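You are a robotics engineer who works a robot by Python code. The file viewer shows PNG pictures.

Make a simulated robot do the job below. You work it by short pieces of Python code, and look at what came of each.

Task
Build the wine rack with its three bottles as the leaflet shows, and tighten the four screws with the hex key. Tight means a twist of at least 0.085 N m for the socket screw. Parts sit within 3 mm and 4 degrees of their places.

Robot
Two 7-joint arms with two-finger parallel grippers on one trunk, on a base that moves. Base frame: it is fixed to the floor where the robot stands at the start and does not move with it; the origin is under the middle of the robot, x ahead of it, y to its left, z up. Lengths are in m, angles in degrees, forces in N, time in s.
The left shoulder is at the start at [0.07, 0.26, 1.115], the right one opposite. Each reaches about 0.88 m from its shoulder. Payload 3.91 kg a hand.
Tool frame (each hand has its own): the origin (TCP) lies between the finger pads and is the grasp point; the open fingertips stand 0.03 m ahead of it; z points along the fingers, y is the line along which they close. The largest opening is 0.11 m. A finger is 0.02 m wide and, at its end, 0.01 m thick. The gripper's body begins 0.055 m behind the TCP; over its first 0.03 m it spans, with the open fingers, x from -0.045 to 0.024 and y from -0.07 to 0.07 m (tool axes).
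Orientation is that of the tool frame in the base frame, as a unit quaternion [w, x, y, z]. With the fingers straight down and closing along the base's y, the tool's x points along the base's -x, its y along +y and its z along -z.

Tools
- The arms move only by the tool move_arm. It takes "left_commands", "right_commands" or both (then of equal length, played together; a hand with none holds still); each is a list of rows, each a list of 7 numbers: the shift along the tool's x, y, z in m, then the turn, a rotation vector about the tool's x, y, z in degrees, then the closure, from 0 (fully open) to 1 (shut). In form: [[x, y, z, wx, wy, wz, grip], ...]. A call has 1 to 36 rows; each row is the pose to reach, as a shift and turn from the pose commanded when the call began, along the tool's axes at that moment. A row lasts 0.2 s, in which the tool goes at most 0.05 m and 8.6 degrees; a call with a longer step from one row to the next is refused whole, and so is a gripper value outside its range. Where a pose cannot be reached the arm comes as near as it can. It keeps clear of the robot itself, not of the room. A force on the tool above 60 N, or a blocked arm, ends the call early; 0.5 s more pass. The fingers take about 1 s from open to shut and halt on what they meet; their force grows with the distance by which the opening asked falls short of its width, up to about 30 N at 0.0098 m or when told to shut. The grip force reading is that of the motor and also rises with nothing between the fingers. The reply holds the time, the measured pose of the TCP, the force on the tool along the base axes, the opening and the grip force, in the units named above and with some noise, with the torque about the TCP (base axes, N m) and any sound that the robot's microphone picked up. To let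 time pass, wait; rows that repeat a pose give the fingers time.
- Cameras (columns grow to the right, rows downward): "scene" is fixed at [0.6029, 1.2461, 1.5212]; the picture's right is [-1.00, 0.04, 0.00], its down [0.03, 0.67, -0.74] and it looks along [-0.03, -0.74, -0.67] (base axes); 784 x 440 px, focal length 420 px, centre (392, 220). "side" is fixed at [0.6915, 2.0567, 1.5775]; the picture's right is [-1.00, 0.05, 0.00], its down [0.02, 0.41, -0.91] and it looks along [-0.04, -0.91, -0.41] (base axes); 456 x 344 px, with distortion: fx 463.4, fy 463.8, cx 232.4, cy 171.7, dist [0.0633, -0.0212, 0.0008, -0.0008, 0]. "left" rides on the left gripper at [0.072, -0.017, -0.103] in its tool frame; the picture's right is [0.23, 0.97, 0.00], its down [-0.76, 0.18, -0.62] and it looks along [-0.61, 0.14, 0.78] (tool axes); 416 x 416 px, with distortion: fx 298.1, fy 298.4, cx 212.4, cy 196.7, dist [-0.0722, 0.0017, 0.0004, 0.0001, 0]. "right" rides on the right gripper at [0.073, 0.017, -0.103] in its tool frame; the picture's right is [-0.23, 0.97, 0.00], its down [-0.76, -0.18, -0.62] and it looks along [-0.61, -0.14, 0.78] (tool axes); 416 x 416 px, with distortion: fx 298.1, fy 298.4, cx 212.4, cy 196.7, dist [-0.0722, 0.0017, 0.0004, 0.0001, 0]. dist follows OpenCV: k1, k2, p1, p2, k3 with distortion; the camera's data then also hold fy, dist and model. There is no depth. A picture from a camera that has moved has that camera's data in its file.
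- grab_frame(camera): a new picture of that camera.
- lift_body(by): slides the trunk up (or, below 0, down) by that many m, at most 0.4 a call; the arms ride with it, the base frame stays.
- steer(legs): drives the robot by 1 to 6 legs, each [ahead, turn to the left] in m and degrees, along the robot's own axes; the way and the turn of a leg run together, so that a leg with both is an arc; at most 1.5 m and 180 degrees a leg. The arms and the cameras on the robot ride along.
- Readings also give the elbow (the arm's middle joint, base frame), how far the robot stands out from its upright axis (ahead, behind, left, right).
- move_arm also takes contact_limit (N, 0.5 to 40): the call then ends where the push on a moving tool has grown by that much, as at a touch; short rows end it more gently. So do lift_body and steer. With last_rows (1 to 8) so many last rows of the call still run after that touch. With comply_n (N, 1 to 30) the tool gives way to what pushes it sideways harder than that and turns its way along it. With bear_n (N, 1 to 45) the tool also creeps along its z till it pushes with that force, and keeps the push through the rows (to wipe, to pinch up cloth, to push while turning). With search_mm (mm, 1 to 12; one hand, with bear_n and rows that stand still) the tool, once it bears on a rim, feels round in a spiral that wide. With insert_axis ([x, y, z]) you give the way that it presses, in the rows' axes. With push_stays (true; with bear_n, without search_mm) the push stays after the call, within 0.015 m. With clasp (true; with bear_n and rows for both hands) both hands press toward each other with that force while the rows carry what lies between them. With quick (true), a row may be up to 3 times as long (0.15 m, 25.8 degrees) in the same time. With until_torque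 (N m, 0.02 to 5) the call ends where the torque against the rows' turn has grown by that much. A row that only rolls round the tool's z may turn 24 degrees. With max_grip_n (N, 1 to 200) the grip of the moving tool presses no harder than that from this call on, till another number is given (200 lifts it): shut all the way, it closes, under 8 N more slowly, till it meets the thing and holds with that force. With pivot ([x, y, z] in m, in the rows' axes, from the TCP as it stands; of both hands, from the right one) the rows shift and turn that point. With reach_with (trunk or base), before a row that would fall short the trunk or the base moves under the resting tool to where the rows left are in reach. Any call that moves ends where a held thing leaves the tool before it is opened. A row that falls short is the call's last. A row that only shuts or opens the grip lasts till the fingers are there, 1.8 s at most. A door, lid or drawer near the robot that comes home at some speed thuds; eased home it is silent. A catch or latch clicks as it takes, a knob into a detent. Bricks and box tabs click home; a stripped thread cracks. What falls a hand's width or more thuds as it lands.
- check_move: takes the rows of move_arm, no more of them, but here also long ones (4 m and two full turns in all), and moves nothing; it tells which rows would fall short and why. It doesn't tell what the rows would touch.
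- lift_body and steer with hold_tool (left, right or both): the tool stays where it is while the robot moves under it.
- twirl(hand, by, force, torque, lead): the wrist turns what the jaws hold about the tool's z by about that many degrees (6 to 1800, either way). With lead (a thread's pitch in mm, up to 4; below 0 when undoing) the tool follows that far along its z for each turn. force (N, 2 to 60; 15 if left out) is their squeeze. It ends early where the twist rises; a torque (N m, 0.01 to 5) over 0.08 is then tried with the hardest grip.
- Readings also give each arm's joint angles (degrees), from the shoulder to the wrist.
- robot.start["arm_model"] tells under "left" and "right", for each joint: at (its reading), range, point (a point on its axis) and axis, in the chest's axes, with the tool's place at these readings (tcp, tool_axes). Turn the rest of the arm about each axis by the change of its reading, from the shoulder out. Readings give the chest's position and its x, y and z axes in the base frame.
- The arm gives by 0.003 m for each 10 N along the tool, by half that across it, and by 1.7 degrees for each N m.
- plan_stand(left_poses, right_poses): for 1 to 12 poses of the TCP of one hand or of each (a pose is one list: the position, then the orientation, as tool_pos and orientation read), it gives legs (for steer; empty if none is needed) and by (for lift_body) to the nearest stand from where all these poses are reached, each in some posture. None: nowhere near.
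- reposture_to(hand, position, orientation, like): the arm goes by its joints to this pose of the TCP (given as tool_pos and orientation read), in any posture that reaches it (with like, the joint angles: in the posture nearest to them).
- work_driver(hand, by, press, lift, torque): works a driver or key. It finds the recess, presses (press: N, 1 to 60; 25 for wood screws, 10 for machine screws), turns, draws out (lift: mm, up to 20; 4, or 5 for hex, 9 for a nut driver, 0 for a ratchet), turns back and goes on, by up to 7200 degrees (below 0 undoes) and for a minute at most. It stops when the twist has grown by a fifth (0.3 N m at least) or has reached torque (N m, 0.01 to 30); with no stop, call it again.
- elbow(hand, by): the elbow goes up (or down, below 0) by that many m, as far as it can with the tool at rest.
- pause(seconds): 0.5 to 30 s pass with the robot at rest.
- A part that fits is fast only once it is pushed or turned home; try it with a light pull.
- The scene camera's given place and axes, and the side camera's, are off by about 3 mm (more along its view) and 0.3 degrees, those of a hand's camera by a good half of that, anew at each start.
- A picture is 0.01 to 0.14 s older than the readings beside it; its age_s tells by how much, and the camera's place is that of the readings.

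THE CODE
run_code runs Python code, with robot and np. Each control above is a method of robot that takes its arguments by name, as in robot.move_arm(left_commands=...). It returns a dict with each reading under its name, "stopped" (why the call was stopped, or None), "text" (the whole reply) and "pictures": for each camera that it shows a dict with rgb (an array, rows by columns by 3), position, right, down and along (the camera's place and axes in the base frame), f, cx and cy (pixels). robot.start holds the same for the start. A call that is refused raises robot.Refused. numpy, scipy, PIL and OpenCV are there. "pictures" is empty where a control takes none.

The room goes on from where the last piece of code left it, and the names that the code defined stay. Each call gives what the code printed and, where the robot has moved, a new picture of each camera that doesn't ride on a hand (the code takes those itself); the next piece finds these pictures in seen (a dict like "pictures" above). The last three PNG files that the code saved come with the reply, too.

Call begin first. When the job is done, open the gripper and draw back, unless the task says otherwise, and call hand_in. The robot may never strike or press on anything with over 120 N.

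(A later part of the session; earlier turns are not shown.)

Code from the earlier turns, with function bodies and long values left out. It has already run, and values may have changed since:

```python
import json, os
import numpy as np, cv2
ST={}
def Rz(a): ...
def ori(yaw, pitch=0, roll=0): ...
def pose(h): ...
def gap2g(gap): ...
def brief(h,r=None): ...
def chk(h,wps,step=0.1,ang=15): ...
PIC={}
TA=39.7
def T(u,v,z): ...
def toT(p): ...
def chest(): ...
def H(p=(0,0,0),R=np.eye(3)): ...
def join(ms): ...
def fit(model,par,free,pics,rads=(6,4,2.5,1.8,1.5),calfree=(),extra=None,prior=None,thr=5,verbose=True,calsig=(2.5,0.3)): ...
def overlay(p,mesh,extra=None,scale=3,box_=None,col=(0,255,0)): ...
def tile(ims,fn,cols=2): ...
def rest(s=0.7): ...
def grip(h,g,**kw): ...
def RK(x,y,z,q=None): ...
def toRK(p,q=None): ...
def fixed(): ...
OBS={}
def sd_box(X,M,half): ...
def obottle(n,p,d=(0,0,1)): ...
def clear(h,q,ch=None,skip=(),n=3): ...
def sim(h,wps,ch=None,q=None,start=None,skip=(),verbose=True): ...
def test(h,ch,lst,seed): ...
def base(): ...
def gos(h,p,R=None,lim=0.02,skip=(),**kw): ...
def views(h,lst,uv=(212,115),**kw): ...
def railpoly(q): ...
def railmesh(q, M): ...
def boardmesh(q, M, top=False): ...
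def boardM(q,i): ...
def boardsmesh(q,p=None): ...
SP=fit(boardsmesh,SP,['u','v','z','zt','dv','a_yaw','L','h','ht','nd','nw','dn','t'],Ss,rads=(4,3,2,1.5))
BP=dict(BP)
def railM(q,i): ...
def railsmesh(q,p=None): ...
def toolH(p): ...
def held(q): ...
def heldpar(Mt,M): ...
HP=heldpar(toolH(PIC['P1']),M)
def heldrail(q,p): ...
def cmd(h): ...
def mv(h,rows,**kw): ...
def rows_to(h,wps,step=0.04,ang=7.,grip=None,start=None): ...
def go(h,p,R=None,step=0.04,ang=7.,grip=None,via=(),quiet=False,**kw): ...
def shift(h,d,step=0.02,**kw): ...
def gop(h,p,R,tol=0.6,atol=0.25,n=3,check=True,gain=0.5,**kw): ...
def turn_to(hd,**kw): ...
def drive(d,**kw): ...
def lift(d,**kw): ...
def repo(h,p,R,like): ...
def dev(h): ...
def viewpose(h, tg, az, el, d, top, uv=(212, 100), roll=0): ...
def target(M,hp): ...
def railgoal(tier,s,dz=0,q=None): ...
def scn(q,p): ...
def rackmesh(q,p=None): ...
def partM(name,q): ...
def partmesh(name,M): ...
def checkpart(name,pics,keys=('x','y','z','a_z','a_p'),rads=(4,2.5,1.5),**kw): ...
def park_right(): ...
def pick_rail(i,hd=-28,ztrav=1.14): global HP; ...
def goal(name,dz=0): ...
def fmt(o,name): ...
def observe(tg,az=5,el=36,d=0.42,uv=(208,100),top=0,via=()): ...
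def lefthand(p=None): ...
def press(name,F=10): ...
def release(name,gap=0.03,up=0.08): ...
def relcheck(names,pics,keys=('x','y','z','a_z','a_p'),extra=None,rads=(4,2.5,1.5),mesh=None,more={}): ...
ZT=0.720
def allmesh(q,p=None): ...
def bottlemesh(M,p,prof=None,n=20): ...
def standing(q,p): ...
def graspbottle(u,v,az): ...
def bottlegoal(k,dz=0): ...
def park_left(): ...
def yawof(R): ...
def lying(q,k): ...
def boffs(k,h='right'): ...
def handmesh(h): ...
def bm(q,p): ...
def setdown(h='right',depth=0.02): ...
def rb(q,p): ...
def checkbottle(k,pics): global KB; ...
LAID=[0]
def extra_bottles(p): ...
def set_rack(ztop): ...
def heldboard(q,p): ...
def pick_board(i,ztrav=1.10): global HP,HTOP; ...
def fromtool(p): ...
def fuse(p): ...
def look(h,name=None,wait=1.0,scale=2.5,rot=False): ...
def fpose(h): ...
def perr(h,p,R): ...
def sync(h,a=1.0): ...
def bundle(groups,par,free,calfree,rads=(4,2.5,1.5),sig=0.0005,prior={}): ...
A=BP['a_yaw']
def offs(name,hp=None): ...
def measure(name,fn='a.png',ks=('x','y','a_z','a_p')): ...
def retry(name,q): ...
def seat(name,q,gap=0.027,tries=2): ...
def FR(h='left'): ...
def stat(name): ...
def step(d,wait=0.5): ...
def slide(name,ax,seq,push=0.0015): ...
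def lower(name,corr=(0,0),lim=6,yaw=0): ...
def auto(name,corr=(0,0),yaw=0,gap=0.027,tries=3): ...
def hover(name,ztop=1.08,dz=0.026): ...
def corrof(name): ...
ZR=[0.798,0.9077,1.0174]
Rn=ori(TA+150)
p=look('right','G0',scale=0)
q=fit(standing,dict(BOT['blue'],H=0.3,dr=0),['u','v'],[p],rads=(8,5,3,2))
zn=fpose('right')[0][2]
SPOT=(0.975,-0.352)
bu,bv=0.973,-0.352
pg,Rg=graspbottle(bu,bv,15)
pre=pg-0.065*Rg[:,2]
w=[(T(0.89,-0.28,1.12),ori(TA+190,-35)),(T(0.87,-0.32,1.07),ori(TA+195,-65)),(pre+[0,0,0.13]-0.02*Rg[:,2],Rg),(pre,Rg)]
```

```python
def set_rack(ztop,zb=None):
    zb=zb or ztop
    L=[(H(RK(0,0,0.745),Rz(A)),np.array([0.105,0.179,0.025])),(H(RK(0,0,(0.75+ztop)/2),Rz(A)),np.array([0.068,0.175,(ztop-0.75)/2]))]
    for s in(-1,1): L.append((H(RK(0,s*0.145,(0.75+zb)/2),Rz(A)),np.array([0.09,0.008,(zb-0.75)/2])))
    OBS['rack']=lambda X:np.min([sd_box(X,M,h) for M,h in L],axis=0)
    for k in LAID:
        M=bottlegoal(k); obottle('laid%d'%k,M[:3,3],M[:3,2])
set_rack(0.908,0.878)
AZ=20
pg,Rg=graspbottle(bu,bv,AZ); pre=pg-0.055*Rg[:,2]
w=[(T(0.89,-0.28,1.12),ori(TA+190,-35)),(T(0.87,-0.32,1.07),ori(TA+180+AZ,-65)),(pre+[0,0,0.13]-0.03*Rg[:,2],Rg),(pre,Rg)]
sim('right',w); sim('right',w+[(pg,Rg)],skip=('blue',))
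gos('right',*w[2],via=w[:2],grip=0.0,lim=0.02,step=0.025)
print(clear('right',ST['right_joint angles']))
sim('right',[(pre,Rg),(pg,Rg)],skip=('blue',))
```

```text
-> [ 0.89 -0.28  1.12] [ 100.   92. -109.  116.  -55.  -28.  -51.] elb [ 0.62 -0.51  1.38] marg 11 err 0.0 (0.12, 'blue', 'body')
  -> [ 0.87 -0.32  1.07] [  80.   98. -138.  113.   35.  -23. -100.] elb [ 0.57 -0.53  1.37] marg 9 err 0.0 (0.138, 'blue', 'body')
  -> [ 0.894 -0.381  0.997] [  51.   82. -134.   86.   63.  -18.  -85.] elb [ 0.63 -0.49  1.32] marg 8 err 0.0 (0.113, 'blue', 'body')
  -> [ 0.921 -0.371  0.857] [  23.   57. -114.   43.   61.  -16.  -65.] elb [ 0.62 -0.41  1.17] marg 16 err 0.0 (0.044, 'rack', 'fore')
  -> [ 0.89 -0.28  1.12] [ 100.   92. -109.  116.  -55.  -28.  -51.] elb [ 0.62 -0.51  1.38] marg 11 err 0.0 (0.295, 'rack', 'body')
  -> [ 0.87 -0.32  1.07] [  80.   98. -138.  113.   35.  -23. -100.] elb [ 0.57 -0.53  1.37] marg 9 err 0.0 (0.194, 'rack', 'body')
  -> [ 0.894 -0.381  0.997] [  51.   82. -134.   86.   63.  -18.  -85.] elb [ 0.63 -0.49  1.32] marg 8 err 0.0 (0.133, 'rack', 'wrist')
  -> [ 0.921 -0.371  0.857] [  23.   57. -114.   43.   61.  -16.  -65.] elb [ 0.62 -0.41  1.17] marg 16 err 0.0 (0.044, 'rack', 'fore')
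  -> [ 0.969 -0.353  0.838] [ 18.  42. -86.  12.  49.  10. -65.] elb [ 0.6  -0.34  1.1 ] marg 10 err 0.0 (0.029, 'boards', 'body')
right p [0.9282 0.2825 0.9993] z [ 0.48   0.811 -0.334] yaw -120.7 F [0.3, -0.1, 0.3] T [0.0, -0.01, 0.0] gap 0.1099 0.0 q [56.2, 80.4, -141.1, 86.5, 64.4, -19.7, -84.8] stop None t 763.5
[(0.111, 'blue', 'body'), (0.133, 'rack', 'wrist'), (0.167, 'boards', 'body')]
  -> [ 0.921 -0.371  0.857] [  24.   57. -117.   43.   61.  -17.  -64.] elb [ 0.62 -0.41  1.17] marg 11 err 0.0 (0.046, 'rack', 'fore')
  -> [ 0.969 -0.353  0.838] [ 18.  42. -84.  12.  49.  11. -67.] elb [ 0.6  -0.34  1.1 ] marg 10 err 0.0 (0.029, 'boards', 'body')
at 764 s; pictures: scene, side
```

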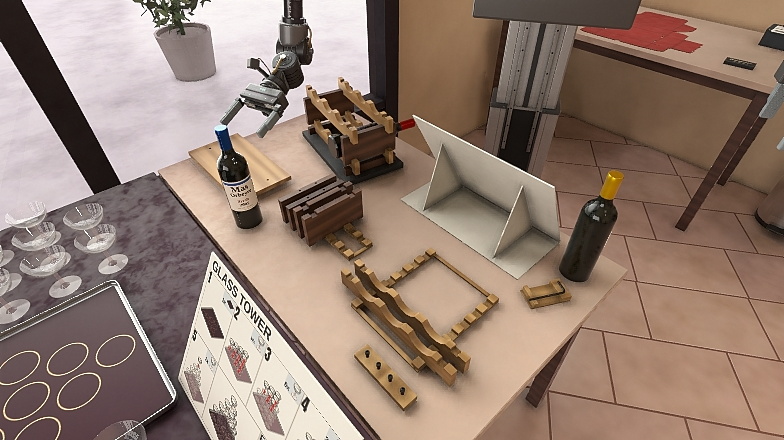

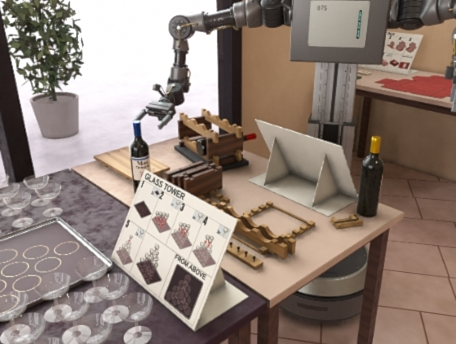

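```python
lift(-0.035)
p=look('right','G0',scale=0)
q=fit(standing,dict(u=bu,v=bv,H=0.3,dr=-0.0005),['u','v'],[p],rads=(8,5,3,2),prior={'u':0.001})
assert np.hypot(q['u']-bu,q['v']-bv)<0.005
bu,bv=(q['u']+bu)/2,q['v']; pg,Rg=graspbottle(bu,bv,AZ); pre=pg-0.05*Rg[:,2]
gos('right',pre,Rg,step=0.015); print(clear('right',ST['right_joint angles'])); rest(); sync('right',0.7)
r=gos('right',pg,Rg,step=0.01,contact_limit=4,skip=('blue',),lim=0.01); rest(); print(perr('right',pg,Rg)); assert not r['stopped']
grip('right',1.0); rest(1); brief('right')
Mb=H(T(bu,bv,ZT),Rz(TA+AZ+180)); GB=np.linalg.inv(H(*fpose('right')))@Mb; print(GB); GB[1,3]=0
shift('right',[0,0,0.02],step=0.004); rest(1); brief('right')
```

```text
chest z 1.3522 None
fit u=0.9726(+-0.19) v=-0.3539(+-0.12)
  n/med [(153, 0.5)] {}
right p [0.9494 0.306  0.8551] z [ 0.463  0.816 -0.347] yaw -119.7 F [-0.4, -0.3, 0.0] T [0.01, 0.0, 0.0] gap 0.1099 0.0 q [30.4, 63.7, -120.5, 55.4, 61.3, -17.8, -69.1] stop None t 768.6
[(0.05, 'rack', 'fore'), (0.053, 'boards', 'body'), (0.057, 'blue', 'body')]
right p [0.9694 0.3476 0.8348] z [ 0.475  0.811 -0.341] yaw -120.3 F [-0.4, 0.4, -0.7] T [-0.02, 0.02, -0.03] gap 0.1099 0.1 q [30.2, 56.6, -116.7, 41.1, 54.4, -14.2, -62.1] stop None t 771.8
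(array([ 3.0243, -1.0584,  2.0055]), array([0.0661, 0.08  , 0.0006]))
right p [0.9715 0.3465 0.8365] z [ 0.476  0.812 -0.338] yaw -120.4 F [3.0, -0.5, 0.4] T [0.02, 0.04, 0.03] gap 0.0737 30.1 q [29.8, 56.4, -116.4, 40.5, 54.6, -14.1, -61.8] stop None t 774.5
[[-0.3383  0.0015  0.941  -0.1083]
 [ 0.0023  1.     -0.0008  0.001 ]
 [-0.941   0.0019 -0.3383  0.0435]
 [ 0.      0.      0.      1.    ]]
right p [0.9717 0.3454 0.8568] z [ 0.475  0.81  -0.343] yaw -120.4 F [-0.3, 0.5, -11.3] T [-0.02, 0.04, 0.02] gap 0.0737 30.3 q [33.4, 61.4, -117.5, 50.3, 54.8, -15.2, -66.7] stop None t 776.8
right p [0.9717 0.3455 0.8567] z [ 0.475  0.81  -0.343] yaw -120.4 F [0.0, 0.9, -12.4] T [-0.07, 0.0, 0.01] gap 0.0737 30.0 q [33.4, 61.4, -117.5, 50.2, 54.8, -15.2, -66.6] stop None t 777.8
at 778 s; pictures: scene, side
```

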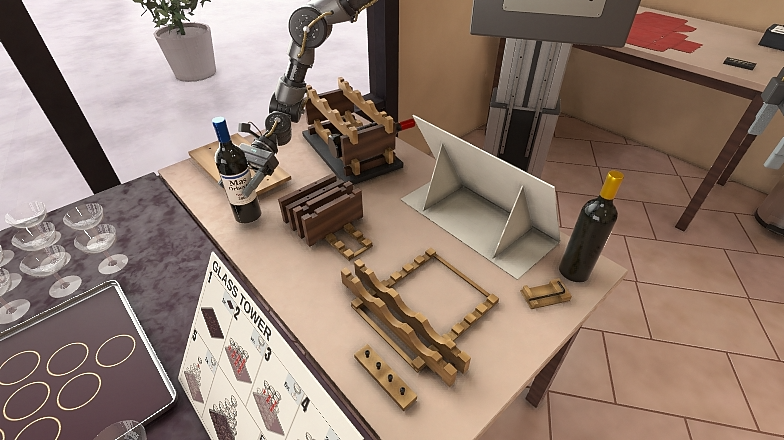

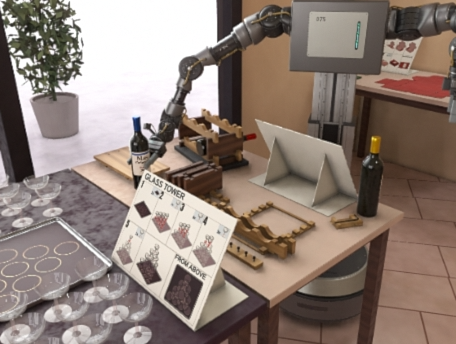

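```python
del OBS['blue']
lift(0.073)
p0,Rg=fpose('right')
gos('right',T(0.92,-0.35,1.09),Rg,via=[(p0+[0,0,0.08],Rg)],step=0.025)
turn_to(-22)
def bottlegoal(k,dz=0):
    y=0.088*(1-k); z=ZR[k]+0.0015-0.019+0.0375+dz
    Rb=Rz(A)@np.array([[0,0,-1.],[0,1,0],[1,0,0]])
    return H(RK(0.100,y,z),Rb)
X=bottlegoal(1)@np.linalg.inv(GB); pp,Rp=X[:3,3],X[:3,:3]; print(toRK(pp))
y0=yawof(pose('right')[1])%360
w=[(T(0.48,-0.68,1.09),ori(y0,-45)),(T(0.52,-0.62,1.07),ori(y0-15,-5)),(T(0.54,-0.56,1.05),ori(A+90,12)),(T(0.54,-0.5,1.02),ori(A+30,20)),(pp+[0,0,0.06],Rp),(pp,Rp)]
sim('right',w)
print(chk('right',w,0.06,12))
```

```text
chest z 1.4192 None
right p [0.9297 0.321  1.0918] z [ 0.477  0.81  -0.341] yaw -120.5 F [-0.2, 0.0, -11.7] T [-0.06, 0.03, -0.01] gap 0.0737 29.9 q [49.4, 90.1, -113.8, 98.4, 45.7, -17.6, -91.8] stop None t 783.1
base [  0.196  -0.015 -22.4  ] None
[-0.0166  0.0001  0.932 ]
  -> [ 0.48 -0.68  1.09] [ 63.  79. -90. 114. -26. -42. -66.] elb [ 0.11 -0.66  1.37] marg 30 err 0.0 (0.188, 'rack', 'body')
  -> [ 0.52 -0.62  1.07] [ 79.  54. -90.  90. -79. -11. -27.] elb [ 0.28 -0.64  1.37] marg 5 err 0.0 (0.198, 'rack', 'body')
  -> [ 0.54 -0.56  1.05] [ 78.  50. -93.  86. -73.   4.  24.] elb [ 0.3  -0.63  1.36] marg 5 err 0.0 (0.19, 'rack', 'body')
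  -> [ 0.54 -0.5   1.02] [ 66.  55. -86. 107. -57. -19.  91.] elb [ 0.25 -0.64  1.32] marg 14 err 0.0 (0.157, 'rack', 'body')
  -> [ 0.522 -0.444  0.992] [ 62.  47. -88. 115. -65. -41. 135.] elb [ 0.29 -0.62  1.29] marg 19 err 0.0 (0.129, 'rack', 'body')
  -> [ 0.522 -0.444  0.932] [ 54.  46. -89. 107. -52. -43. 122.] elb [ 0.28 -0.61  1.25] marg 23 err 0.0 (0.069, 'rack', 'body')
every row is in reach
at 787 s; pictures: scene, side
```

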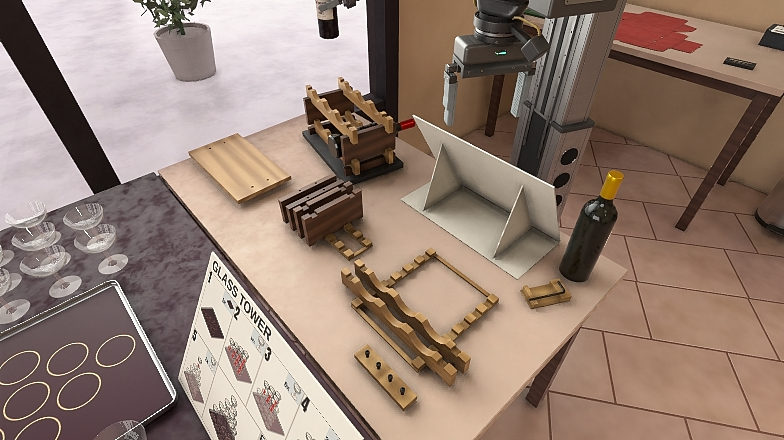

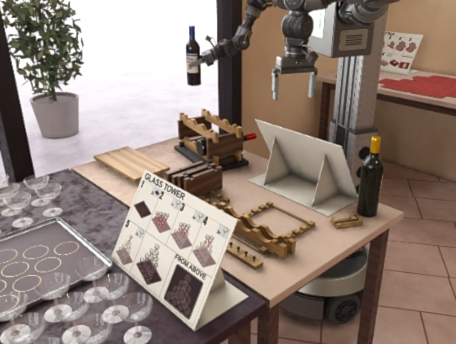

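```python
go('right',*w[1],via=w[:1],step=0.025,ang=4); rest()
gos('right',*w[4],via=w[2:4],step=0.025,ang=4); rest(); brief('right'); sync('right',0.8)
gop('right',pp+[0,0,0.012],Rp,skip=('rack','table'),step=0.015,n=3,gain=0.6)
def boffs(k,h='right'):
    M=H(*fpose(h))@GB; G=bottlegoal(k); d=toRK(M[:3,3])-toRK(G[:3,3]); ax=Rz(A).T@M[:3,2]
    return dict(bx=float(d[0]),by=float(d[1]),bz=float(d[2]),a_by=float(np.degrees(np.arctan2(-ax[1],-ax[0]))),a_bp=float(np.degrees(np.arcsin(ax[2]))))
o=boffs(1); print(o)
S2,D2=fixed(); KB=1
ex=join([handmesh('right'),rackmesh(BP)])
q=fit(bm,o,['bx','bz','a_bp'],[S2],rads=(3,2,1.5),extra=ex)
overlay(S2,join([bm(o,S2),rackmesh(BP)]),extra=ex,scale=8,box_=(295,60,425,150)).save('a.png')
```

```text
right p [ 0.7975 -0.1454  1.0688] z [ 0.091 -0.018 -0.996] yaw 169.7 F [-0.2, 0.5, -13.6] T [-0.01, 0.01, 0.01] gap 0.0737 30.0 q [82.9, 53.7, -96.5, 90.6, -75.4, -9.1, -26.2] stop None t 792.3
right p [ 0.6868 -0.0084  0.9893] z [ 0.296  0.163 -0.941] yaw 28.8 F [-1.2, -0.5, -12.2] T [0.0, 0.0, 0.03] gap 0.0737 30.0 q [59.6, 47.7, -85.9, 114.5, -65.0, -40.8, 133.4] stop None t 802.3
right p [ 0.6871 -0.0079  0.9893] z [ 0.296  0.163 -0.941] yaw 28.8 F [-0.4, 0.3, -12.2] T [-0.01, 0.02, 0.01] gap 0.0737 29.5 q [59.6, 47.6, -85.9, 114.5, -65.0, -40.8, 133.4] stop None t 803.0
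err mm [-0.36 -0.17 -0.22] deg [ 0.03  0.03 -0.08] n 2
{'bx': 0.000396530174579135, 'by': 0.00013997695347634916, 'bz': 0.012235917381843264, 'a_by': 0.07880516869080112, 'a_bp': -0.009510333402792672}
fit bx=-0.0009(+-0.91) bz=0.0093(+-0.93) a_bp=0.9962(+-0.31)
  n/med [(48, 0.4)] {}
at 809 s; pictures: scene, side, a.png
```

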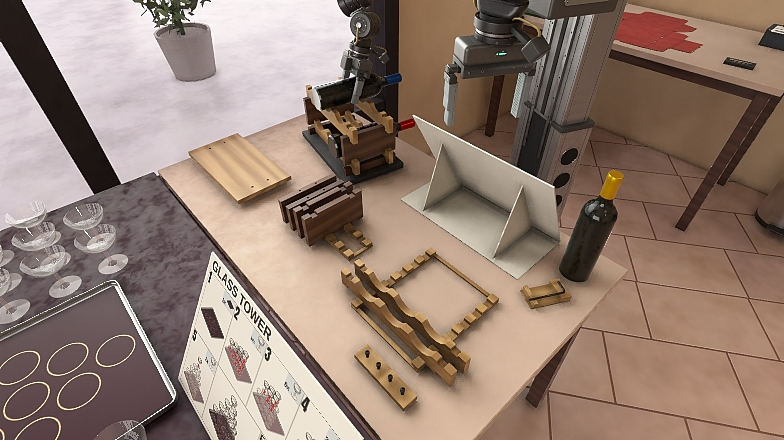

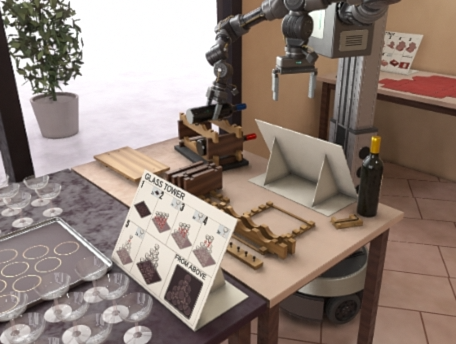

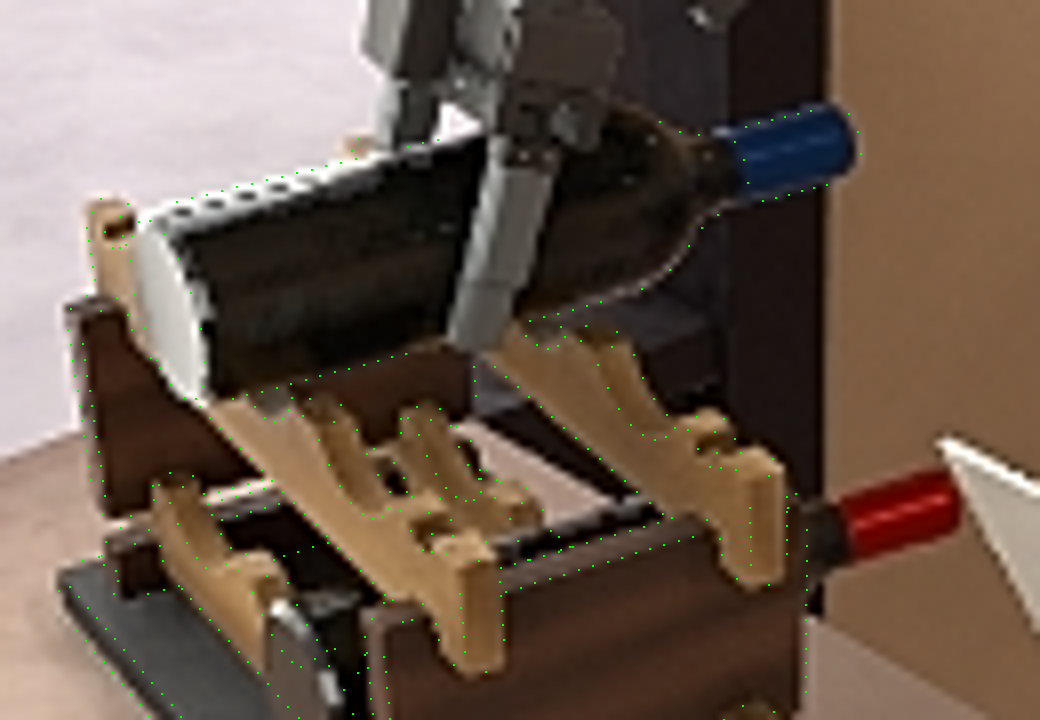

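```python
setdown(); print({k:round(float(v),4) for k,v in boffs(1).items()})
assert abs(boffs(1)['bz'])<0.004
grip('right',gap2g(0.09)); rest()
shift('right',[0,0,0.10],step=0.02,quiet=True)
LAID=[0,1]; set_rack(0.908,0.878)
d=views('right',[('V3',RK(-0.05,0.0,0.93),A+90+13,-8,0.36)],uv=(200,75))
def checkbottle(k,pics):
    def m(q,p):
        return join([rackmesh(q)]+[bottlemesh(H(np.array([q['x']-BP['x'],q['y']-BP['y'],0]))@(lying(q,k) if j==k else bottlegoal(j)),p) for j in LAID])
    m.perpic=True
    q=dict(BP,bx=0,by=0,bz=0,a_by=0,a_bp=0)
    q=fit(m,q,['x','y','bx','by','bz','a_by','a_bp'],pics,rads=(4,2.5,1.5),prior={'bz':0.0003,'a_bp':0.1})
    tile([overlay(p,m(q,p),scale=2.5,box_=(0,0,416,240)) for p in pics],'a.png',1); return q
q=checkbottle(1,[PIC['V3']])
```

```text
right p [ 0.6852 -0.008   0.9299] z [ 0.295  0.165 -0.941] yaw 28.8 F [0.6, -0.6, -12.2] T [0.0, 0.04, -0.01] gap 0.0737 30.4 q [53.2, 46.2, -88.1, 106.6, -52.1, -42.9, 121.4] stop stopped in row 17 (right hand): the force on the tool changed by as much as was asked; the commanded pose now lies on the row's line, as far along as the tool got t 813.3
right p [ 0.6854 -0.0078  0.93  ] z [ 0.295  0.165 -0.941] yaw 28.8 F [1.2, -1.2, -10.8] T [0.02, 0.01, -0.02] gap 0.0737 29.9 q [53.3, 46.2, -88.1, 106.6, -52.1, -42.9, 121.4] stop None t 814.0
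[1.6, -0.5, -7.0] [0.05, 0.01, 0.02] [ 0.6855 -0.0079  0.9297]
[1.8, -2.5, -0.7] [0.03, 0.09, 0.04] [ 0.6856 -0.0081  0.9296]
{'bx': 0.0009, 'by': 0.0002, 'bz': -0.0021, 'a_by': 0.1768, 'a_bp': -0.0286}
V3 [ 0.47  -0.427  1.173] [ 114.   34. -122.  134.  -71.   -0.   70.] [(0.256, 'laid1', 'body')]
fit x=0.7003(+-0.11) y=-0.0013(+-0.14) bx=0.0008(+-0.20) by=0.0003(+-0.25) bz=-0.0036(+-0.43) a_by=-0.0329(+-0.06) a_bp=-0.0107(+-0.10)
  n/med [(553, 0.29)] {}
at 826 s; pictures: scene, side, a.png
```

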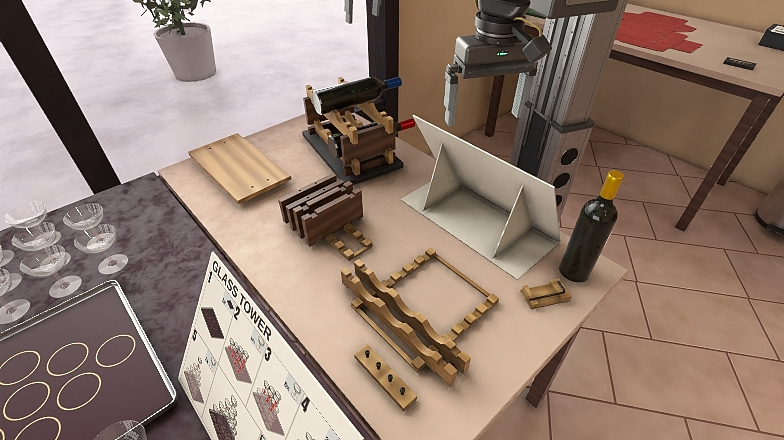

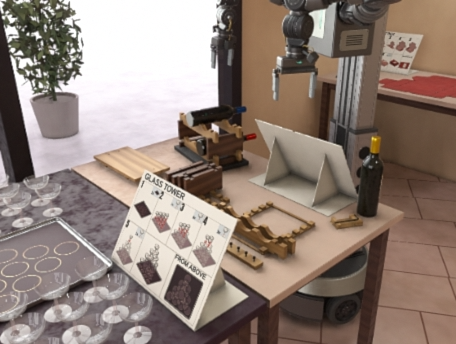

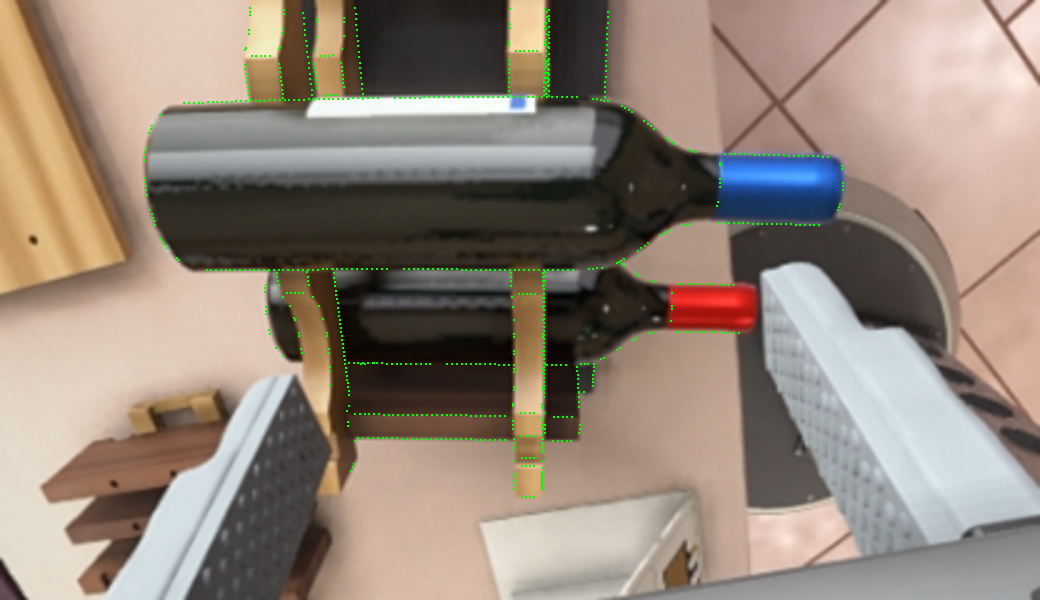

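```python
def park_right():
    c,C=chest(); hd=base()[2]
    gos('right',c+C@np.array([0.36,-0.44,-0.20]),ori(TA+hd+95,0),quiet=True)
park_right()
turn_to(-78)
gos('left',T(0.76,-0.3,1.12),ori(TA-180),quiet=True)
h2=pick_board(3); HP['hx']=(h2['hx']+HP['hx'])/2; print(HP)
gos('left',T(0.80,-0.42,1.09),ori(TA-180),via=[(T(0.82,-0.2,1.05),ori(TA-180))],quiet=True)
hover('b1-',ztop=1.09); brief('left')
c,yw=corrof('b1-'); print(c,yw)
done=auto('b1-',c,yw); print(done)
```

```text
base [  0.196  -0.014 -78.2  ] None
fit u=0.8151(+-0.09) v=-0.1735(+-0.03) a_yaw=-0.5888(+-0.04)
  n/med [(593, 0.28)] {}
err mm [1.31 0.59 1.37] deg [-0.33 -0.13 -0.2 ] n 1
(array([ 0.2733,  1.2402, -0.7873]), array([ 0.0692,  0.2641, -0.1586]))
left p [0.7252 0.4025 0.823 ] z [ 0.004  0.001 -1.   ] yaw -140.7 F [-0.4, 0.2, 0.8] T [0.03, 0.04, 0.0] gap 0.0157 29.6 q [51.1, 69.6, -121.0, 85.0, -21.3, -8.1, 1.9] stop None t 845.9
{'hx': 0.0009, 'hy': -0.0007, 'hz': -0.0002, 'a_z': 0.1465, 'a_y': -0.189, 'a_x': 0.1055}
left p [0.7266 0.401  0.8502] z [ 0.004 -0.001 -1.   ] yaw -140.7 F [-0.2, 1.0, -2.3] T [0.0, 0.02, -0.01] gap 0.0157 30.6 q [54.5, 73.9, -119.8, 90.5, -25.6, -9.9, 1.1] stop None t 848.5
fit hx=0.0008(+-0.05) hy=0.0003(+-0.08) a_z=0.2695(+-0.08)
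  n/med [(156, 0.22)] {}
hx by picture 0.0007863023380008507
{'hx': np.float64(0.0008505924900885288), 'hy': 0.0, 'hz': np.float64(-0.00018970960456998753), 'a_z': 0.0, 'a_y': np.float64(-0.18897180194827945), 'a_x': 0.0}
err mm [ 0.58 -0.69 -0.26] deg [-0.04  0.15  0.13] n 2
left p [ 0.768  -0.1272  1.0139] z [ 0.004  0.001 -1.   ] yaw -151.4 F [0.0, -0.2, -2.1] T [0.01, -0.01, 0.0] gap 0.0157 30.5 q [85.0, 11.6, -116.2, 58.2, -64.1, 9.3, 27.0] stop None t 862.7
[-0.     -0.0005] 0.07718044084002494
x=-1.95 y=0.72 z=-1.46 a_z=-0.03 a_p=-0.05 a_r=0.14 F [-1.1 -1.9  1.8] T [-0.13  0.01 -0.01]
pressed [0.7, -1.4, 9.0] [-0.08, -0.06, 0.03] x=-1.83 y=0.79 z=-1.53 a_z=-0.02 a_p=-0.03 a_r=0.13
True
at 873 s; pictures: scene, side, b.png, a.png
```

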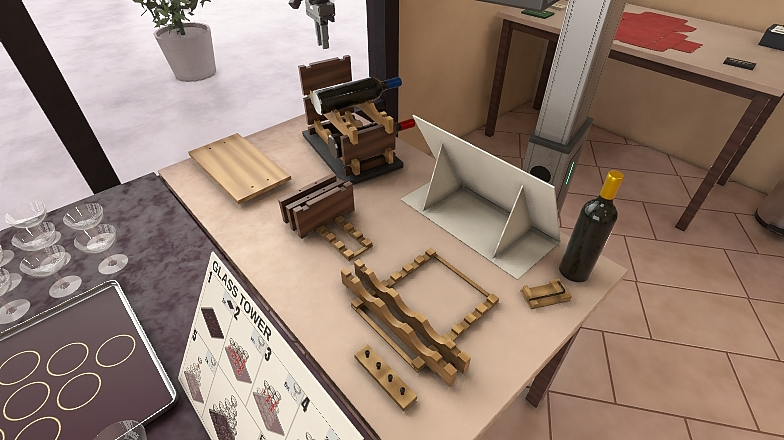

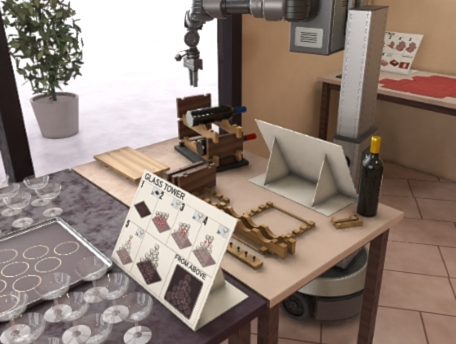

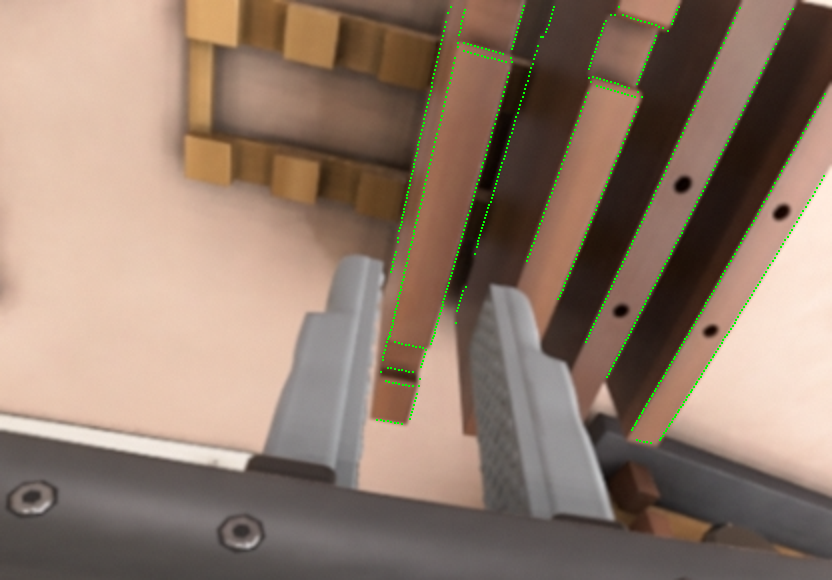

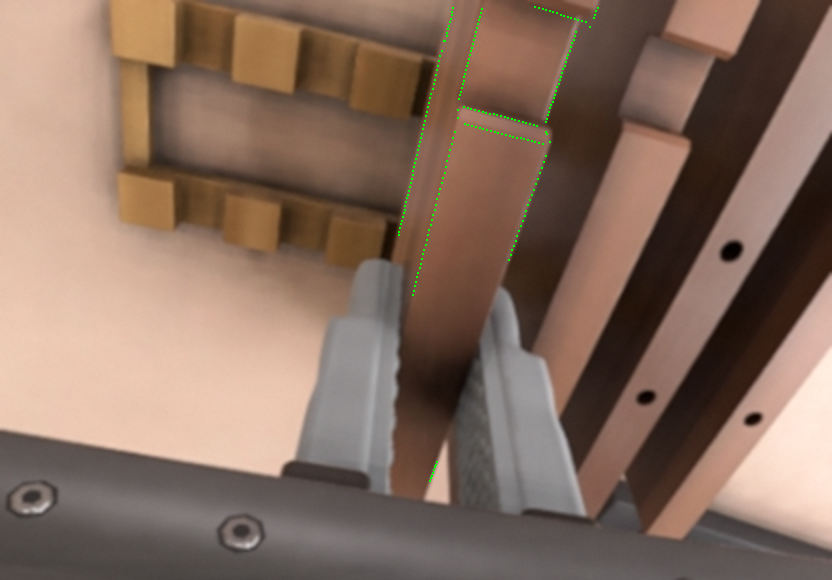

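```python
def rm(*fs):
    for f in fs:
        if os.path.exists(f): os.remove(f)
SP['z']=0.824; SP['zt']=0.8088; SP['v']=-0.1737; SP['a_yaw']=-0.58
set_rack(0.908,0.988)
gos('left',T(0.78,-0.35,1.1),ori(TA-180),via=[(RK(0,-0.145,1.11),ori(A-180))],quiet=True)
h2=pick_board(2); HP['hx']=(h2['hx']+HP['hx'])/2; rm('a.png','b.png')
gos('left',T(0.76,-0.3,1.08),ori(TA-180),via=[(T(0.82,-0.22,1.05),ori(TA-180))],quiet=True)
hover('b1+',ztop=1.08); brief('left')
c,yw=corrof('b1+'); print(c,yw)
done=auto('b1+',c,yw); print(done)
```

```text
fit u=0.8152(+-0.09) v=-0.1732(+-0.03) a_yaw=-0.5728(+-0.05)
  n/med [(415, 0.19)] {}
err mm [-0.28 -2.33  0.3 ] deg [ 0.05 -0.14  0.32] n 1
(array([ 0.5914, -1.3482,  0.922 ]), array([ 0.1042, -0.1055,  0.3454]))
left p [0.7502 0.3731 0.8215] z [-0.001 -0.003 -1.   ] yaw -141.2 F [0.8, -1.4, 0.1] T [-0.03, -0.03, -0.01] gap 0.0157 30.0 q [53.6, 64.8, -122.0, 79.4, -23.5, -4.8, 3.6] stop None t 887.8
{'hx': -0.0004, 'hy': 0.0012, 'hz': -0.002, 'a_z': -0.3473, 'a_y': 0.1742, 'a_x': 0.0927}
left p [0.7521 0.3742 0.8532] z [-0.003 -0.003 -1.   ] yaw -141.2 F [-0.2, 0.0, -2.1] T [0.03, 0.03, -0.04] gap 0.0157 30.2 q [57.5, 68.9, -121.1, 85.4, -27.8, -6.9, 3.0] stop None t 890.4
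fit hx=-0.0003(+-0.04) hy=0.0000(+-0.09) a_z=-0.1287(+-0.10)
  n/med [(142, 0.16)] {}
hx by picture -0.00025946979316828877
err mm [ 0.42  1.42 -0.21] deg [ 0.16  0.11 -0.09] n 2
left p [0.6303 0.1249 1.012 ] z [ 0.001 -0.006 -1.   ] yaw -151.2 F [0.7, 0.7, -1.4] T [-0.04, 0.0, -0.02] gap 0.0157 29.6 q [79.9, 47.1, -115.3, 125.0, -65.8, -24.0, 51.5] stop None t 903.8
[0.0006 0.0008] -0.05631943536916343
x=0.07 y=1.61 z=4.03 a_z=0.01 a_p=0.13 a_r=0.07 F [ 1.3  0.2 -3. ] T [ 0.   -0.06  0.  ]
x=-0.80 y=0.65 z=2.15 a_z=0.06 a_p=0.27 a_r=0.24 F [ 0.7 -1.1 -1.3] T [-0.04 -0.12  0.05]
x=-1.26 y=0.59 z=3.12 a_z=0.13 a_p=0.36 a_r=0.18 F [ 2.9 -1.4 -3.2] T [-0.08 -0.23  0.05]
x=-0.33 y=0.58 z=1.89 a_z=-0.05 a_p=0.13 a_r=0.17 F [ 0.4 -0.  -2.3] T [-0.02  0.03  0.04]
x=-0.42 y=0.67 z=3.56 a_z=-0.01 a_p=0.01 a_r=0.24 F [-0.1 -0.2 -1.3] T [-0.07 -0.02  0.04]
x=0.22 y=1.01 z=0.75 a_z=0.00 a_p=0.02 a_r=0.13 F [-0.4  0.3 -1.9] T [-0.01  0.02  0.  ]
x=-0.70 y=-0.47 z=3.92 a_z=-0.05 a_p=0.02 a_r=0.18 F [ 0.1  0.3 -1.1] T [ 0.04 -0.01  0.01]
False
at 919 s; pictures: scene, side
```

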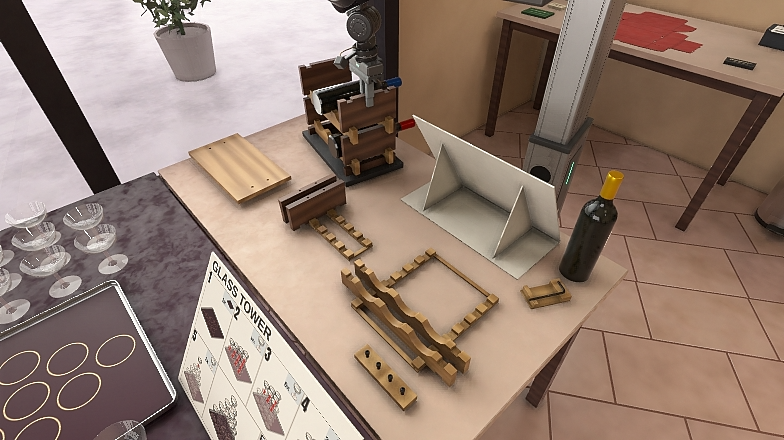

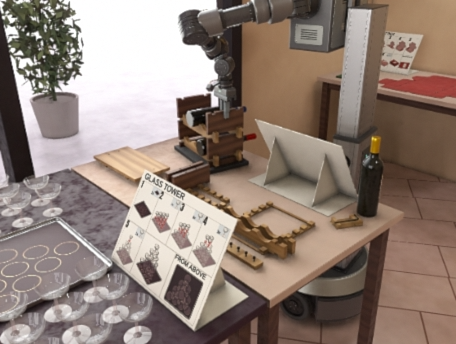

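```python
def finish(name,gap=0.027):
    for i in range(9):
        step([0,0,-0.0013],0.6); o,f=stat(name)
        if f[2]>6: break
    if abs(o['z'+name])<0.0028 and f[2]>6: release(name,gap); return True
    return False
done=finish('b1+'); print(done)
def auto(name,corr=(0,0),yaw=0,gap=0.027,tries=3):
    z=lower(name,corr,yaw=yaw)
    for t in range(tries):
        if z<0.005: return finish(name,gap)
        for k in range(4):
            step([0,0,-0.0015],0.7); o,f=stat(name)
            if f[2]>2 or o['z'+name]<0.005: break
        if o['z'+name]<0.005: return finish(name,gap)
        if f[2]>2:
            d=np.where(np.abs(f[:2])>1.2,np.sign(f[:2])*0.0011,0.)
            if not d.any(): print('flat contact'); step([0,0,0.002]); return False
            print('follow',d*1000); step([d[0],d[1],0.0035])
        z=lower(name)
    return finish(name,gap) if z<0.005 else False
```

```text
x=-1.66 y=0.21 z=1.58 a_z=-0.04 a_p=0.24 a_r=0.12 F [ 1.7 -0.2 -1.7] T [-0.03 -0.08 -0.01]
x=-1.84 y=1.16 z=1.46 a_z=-0.03 a_p=0.22 a_r=0.23 F [ 1.4  0.  -0.3] T [-0.   -0.15  0.07]
x=-1.69 y=1.21 z=1.26 a_z=-0.02 a_p=0.02 a_r=0.27 F [ 2.3 -0.6  3.5] T [-0.04  0.08  0.02]
x=-1.80 y=1.22 z=1.20 a_z=0.10 a_p=0.05 a_r=0.14 F [ 2.3 -0.4  6.7] T [0.03 0.05 0.04]
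True
at 926 s; pictures: scene, side
```

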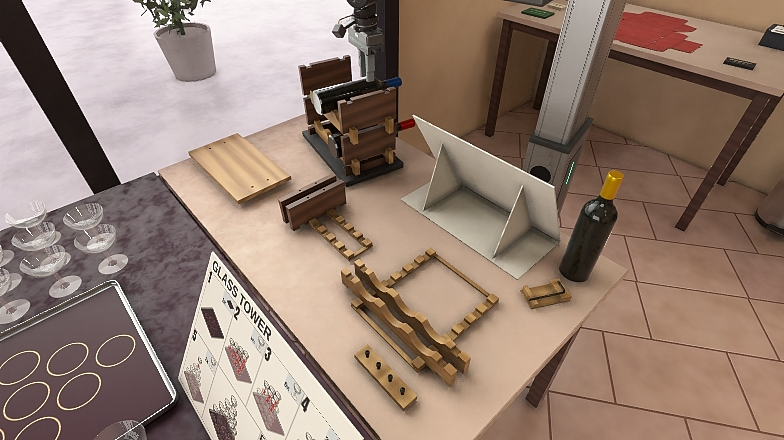

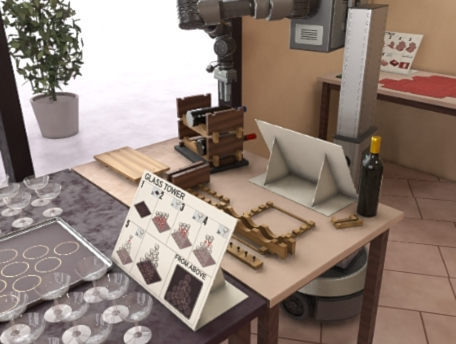

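```python
gos('left',RK(0.02,0.05,1.13),ori(A-180),grip=0.0,quiet=True)
d=views('left',[('V0',RK(0,0,0.96),A-180-13,-12,0.38),('V1',RK(0,0.145,0.96),A-270-13,15,0.30)])
q,m=relcheck(['b1+','b1-'],[PIC[n] for n in d],extra=extra_bottles)
tile([overlay(PIC[n],m(q,PIC[n]),extra=extra_bottles(PIC[n]),scale=1.5,box_=(0,0,416,240)) for n in d],'c.png',3)
gos('left',T(0.66,-0.40,1.19),ori(TA-135,0),quiet=True)
lift(-0.05)
pick_rail(4,hd=-38); rm('a.png')
lift(0.05)
turn_to(-78)
p,R=target(goal('r2+',0.026),HP)
sim('left',[(np.r_[p[:2],1.15],R),(p,R)])
```

```text
V0 [ 0.565 -0.442  1.217] [ 117.   30. -123.  118.  -72.    5.   47.] [(0.282, 'rack', 'body')]
V1 [ 0.538 -0.388  1.113] [ 104.   26. -127.  112.  -67.   12.  -45.] [(0.19, 'rack', 'body')]
b1+ x=-0.23 y=0.54 z=-0.32 a_z=-0.03 a_p=-0.04
b1- x=0.99 y=-2.37 z=-5.62 a_z=-0.11 a_p=-0.82
pic shifts [[-0.8, 0.2, 0.4, 0.13], [0.8, 0.3, 0.0, 0.07]]
chest z 1.3852 None
base [  0.193  -0.017 -36.9  ] None
fit u=0.8085(+-0.06) v=0.1830(+-0.08) z=0.7746(+-0.25) a_yaw=0.0351(+-0.04)
  n/med [(325, 0.1)] {}
err mm [ 0.88 -0.31 -0.18] deg [-0.15 -0.    0.05] n 1
(array([ 1.5906, -0.8832, -0.96  ]), array([-0.0786,  0.0486,  0.002 ]))
left p [0.5501 0.697  0.7662] z [ 0.001 -0.007 -1.   ] yaw -50.2 F [-0.4, -0.2, 0.8] T [0.08, 0.09, 0.02] gap 0.0157 30.3 q [56.2, 49.6, -120.9, 55.3, -29.9, 9.2, 54.7] stop None t 958.3
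{'hx': -0.0022, 'hy': 0.0003, 'hz': -0.0086, 'a_z': 0.0872, 'a_y': 0.3221, 'a_x': -0.1924}
left p [0.551  0.6979 0.7956] z [ 0.001 -0.007 -1.   ] yaw -50.2 F [0.1, 0.0, -1.7] T [0.01, 0.02, 0.01] gap 0.0157 30.4 q [60.5, 53.7, -120.4, 62.8, -33.4, 6.0, 54.5] stop None t 961.1
fit hx=-0.0013(+-0.41) hy=0.0002(+-0.15) a_z=0.0591(+-0.18)
  n/med [(113, 0.26)] {}
hx -0.0013003328686523158
chest z 1.4293 None
base [  0.2    -0.016 -79.2  ] None
  -> [ 0.597 -0.458  1.15 ] [ 105.   41. -117.  106.  -70.    6.  132.] elb [ 0.74 -0.29  1.49] marg 5 err 0.0 (0.231, 'rack', 'body')
  -> [ 0.597 -0.458  1.036] [  89.   39. -117.   97.  -63.   -4.  126.] elb [ 0.74 -0.3   1.41] marg 16 err 0.0 (0.12, 'laid1', 'body')
at 971 s; pictures: scene, side, c.png
```

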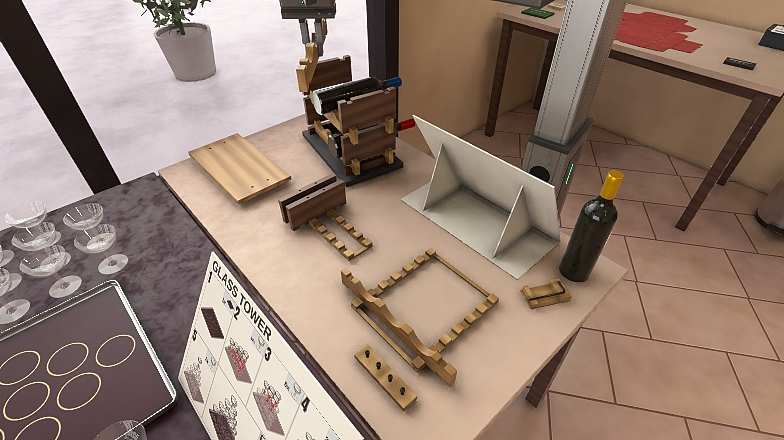

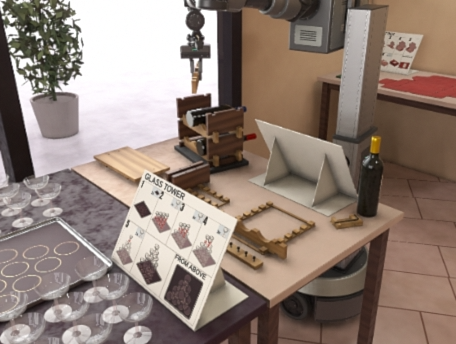

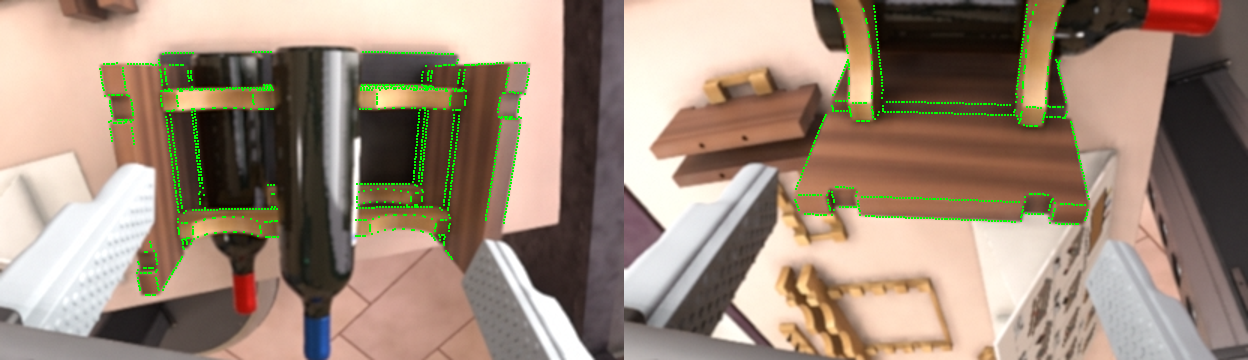

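```python
observe(RK(-0.05,0,0.95),az=5,el=18,d=0.40,uv=(208,85),via=[(T(0.15,-0.52,1.12),ori(TA+20,20))])
O=look('right','O',scale=0)
q,m=relcheck(['b1+','b1-'],[PIC[n] for n in ('V0','V1')]+[O],keys=('x','y','z','a_z','a_p','a_r'),extra=extra_bottles)
overlay(O,m(q,O),extra=extra_bottles(O),scale=3,box_=(0,0,416,200)).rotate(180).save('a.png')
hover('r2+',ztop=1.12); brief('left')
c,yw=corrof('r2+'); print(c,yw)
```

```text
b1+ x=-0.21 y=0.36 z=0.22 a_z=0.04 a_p=-0.06 a_r=-0.19
b1- x=0.79 y=-0.01 z=-0.61 a_z=0.01 a_p=-0.34 a_r=0.29
pic shifts [[-0.8, 0.1, 0.2, 0.12], [0.7, 0.1, -0.0, 0.04], [0.6, 0.0, 0.4, 0.18]]
err mm [ 0.89 -0.29 -0.88] deg [ 0.    0.08 -0.06] n 2
left p [0.751  0.0302 1.0361] z [ 0.004 -0.005 -1.   ] yaw -61.2 F [0.4, 0.3, -1.0] T [-0.01, -0.01, -0.06] gap 0.0157 29.7 q [93.0, 37.3, -123.4, 98.4, -58.1, -2.4, 127.9] stop None t 984.6
[ 0.0004 -0.0004] -0.03728307657428482
at 985 s; pictures: scene, side, a.png
```

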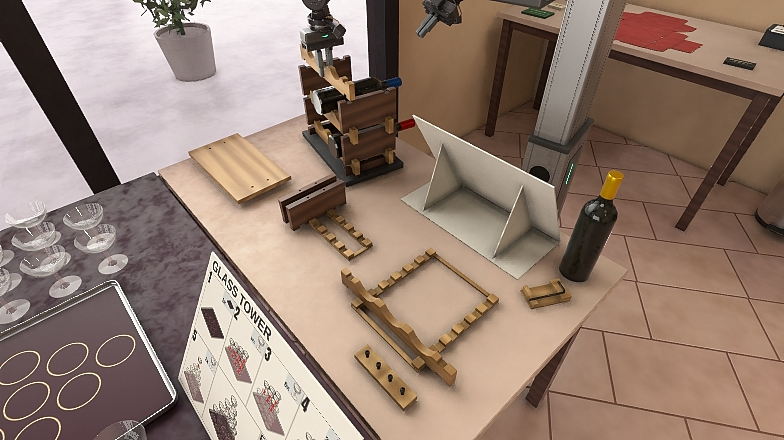

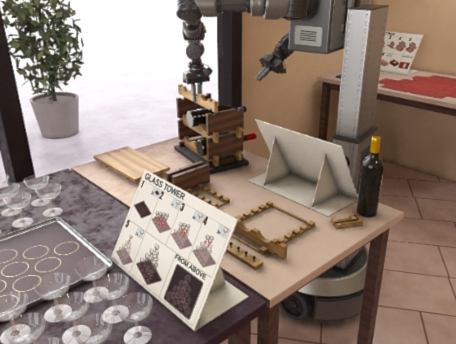

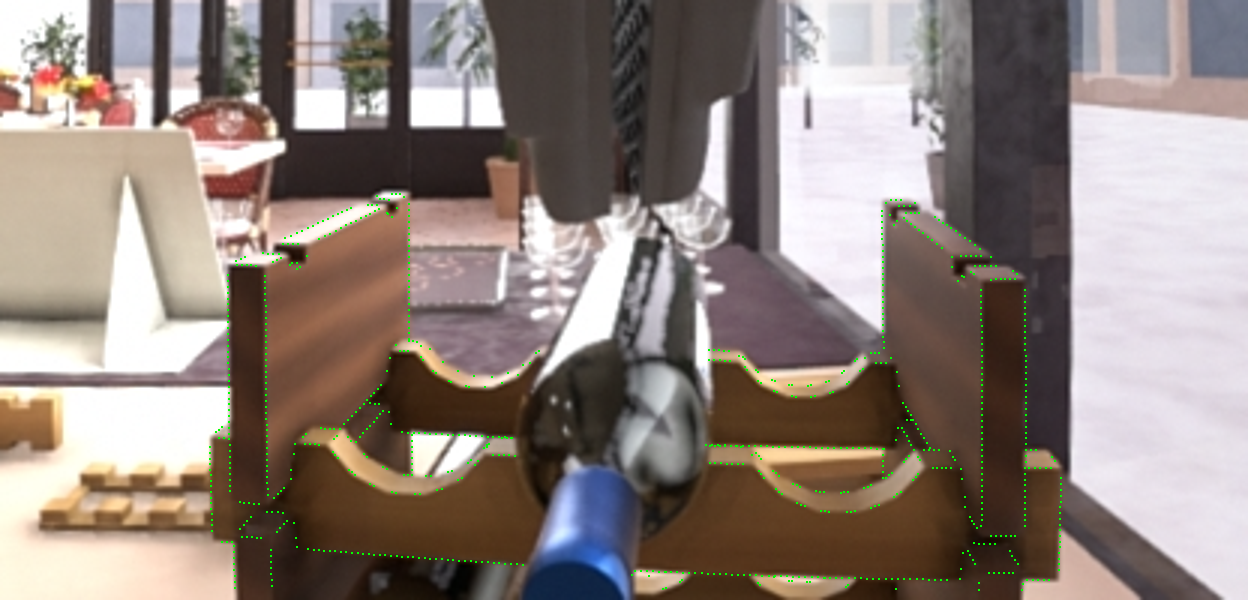

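```python
done=auto('r2+',c,yw,0.03); print(done)
assert done
set_rack(1.018,0.988)
park_right()
gos('left',T(0.66,-0.40,1.2),ori(TA-135,0),via=[(RK(0.06,0,1.14),ori(A-90))],quiet=True)
lift(-0.06)
pick_rail(5,hd=-45); rm('a.png')
lift(0.06)
turn_to(-78)
p,R=target(goal('r2-',0.026),HP)
sim('left',[(np.r_[p[:2],1.13],R),(p,R)])
```

```text
x=-0.54 y=-0.22 z=0.17 a_z=0.07 a_p=0.08 a_r=0.08 F [0.4 0.7 0.8] T [0.03 0.01 0.02]
x=-0.74 y=0.05 z=-0.03 a_z=0.05 a_p=0.07 a_r=0.08 F [1.2 1.2 3.9] T [ 0.09 -0.02  0.02]
x=-0.75 y=0.17 z=-0.03 a_z=0.05 a_p=0.08 a_r=0.07 F [0.2 0.6 2.6] T [0.07 0.01 0.  ]
x=-0.62 y=0.19 z=-0.14 a_z=0.05 a_p=0.05 a_r=-0.01 F [-0.4  2.5  6.3] T [ 0.11  0.05 -0.01]
True
chest z 1.3654 None
base [  0.197  -0.014 -44.3  ] None
fit u=0.8081(+-0.06) v=0.1834(+-0.16) z=0.7747(+-0.34) a_yaw=-0.1146(+-0.08)
  n/med [(163, 0.15)] {}
err mm [-0.86  0.14  0.34] deg [0.08 0.14 0.13] n 0
(array([0.173 , 0.0235, 1.2123]), array([0.0842, 0.0695, 0.2071]))
left p [0.5819 0.7217 0.7628] z [ 0.001 -0.003 -1.   ] yaw -50.1 F [-0.2, -0.1, 1.4] T [-0.09, -0.12, -0.02] gap 0.0158 29.9 q [54.4, 57.4, -121.1, 54.0, -27.1, 13.9, 55.7] stop None t 1019.4
{'hx': -0.0005, 'hy': -0.0004, 'hz': -0.0115, 'a_z': 0.3343, 'a_y': 0.1444, 'a_x': -0.0722}
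left p [0.5813 0.7213 0.7926] z [ 0.001 -0.003 -1.   ] yaw -50.1 F [0.7, -0.2, -0.6] T [-0.01, 0.01, 0.0] gap 0.0158 29.7 q [59.2, 61.9, -120.7, 61.4, -31.0, 10.6, 54.6] stop None t 1022.7
fit hx=-0.0015(+-0.23) hy=-0.0001(+-0.10) a_z=0.1059(+-0.11)
  n/med [(118, 0.17)] {}
hx -0.0015053529427365333
chest z 1.4246 None
base [  0.201  -0.014 -78.7  ] None
  -> [ 0.48  -0.435  1.13 ] [-66. 147.  54. 117. -57.   3. 156.] elb [ 0.71 -0.3   1.54] marg 0 err 0.083 (0.177, 'rack', 'body')
  -> [ 0.48  -0.435  1.033] [-66. 147.  42. 113. -43.  -6. 154.] elb [ 0.71 -0.3   1.54] marg 0 err 0.169 (0.162, 'rack', 'body')
at 1033 s; pictures: scene, side
```

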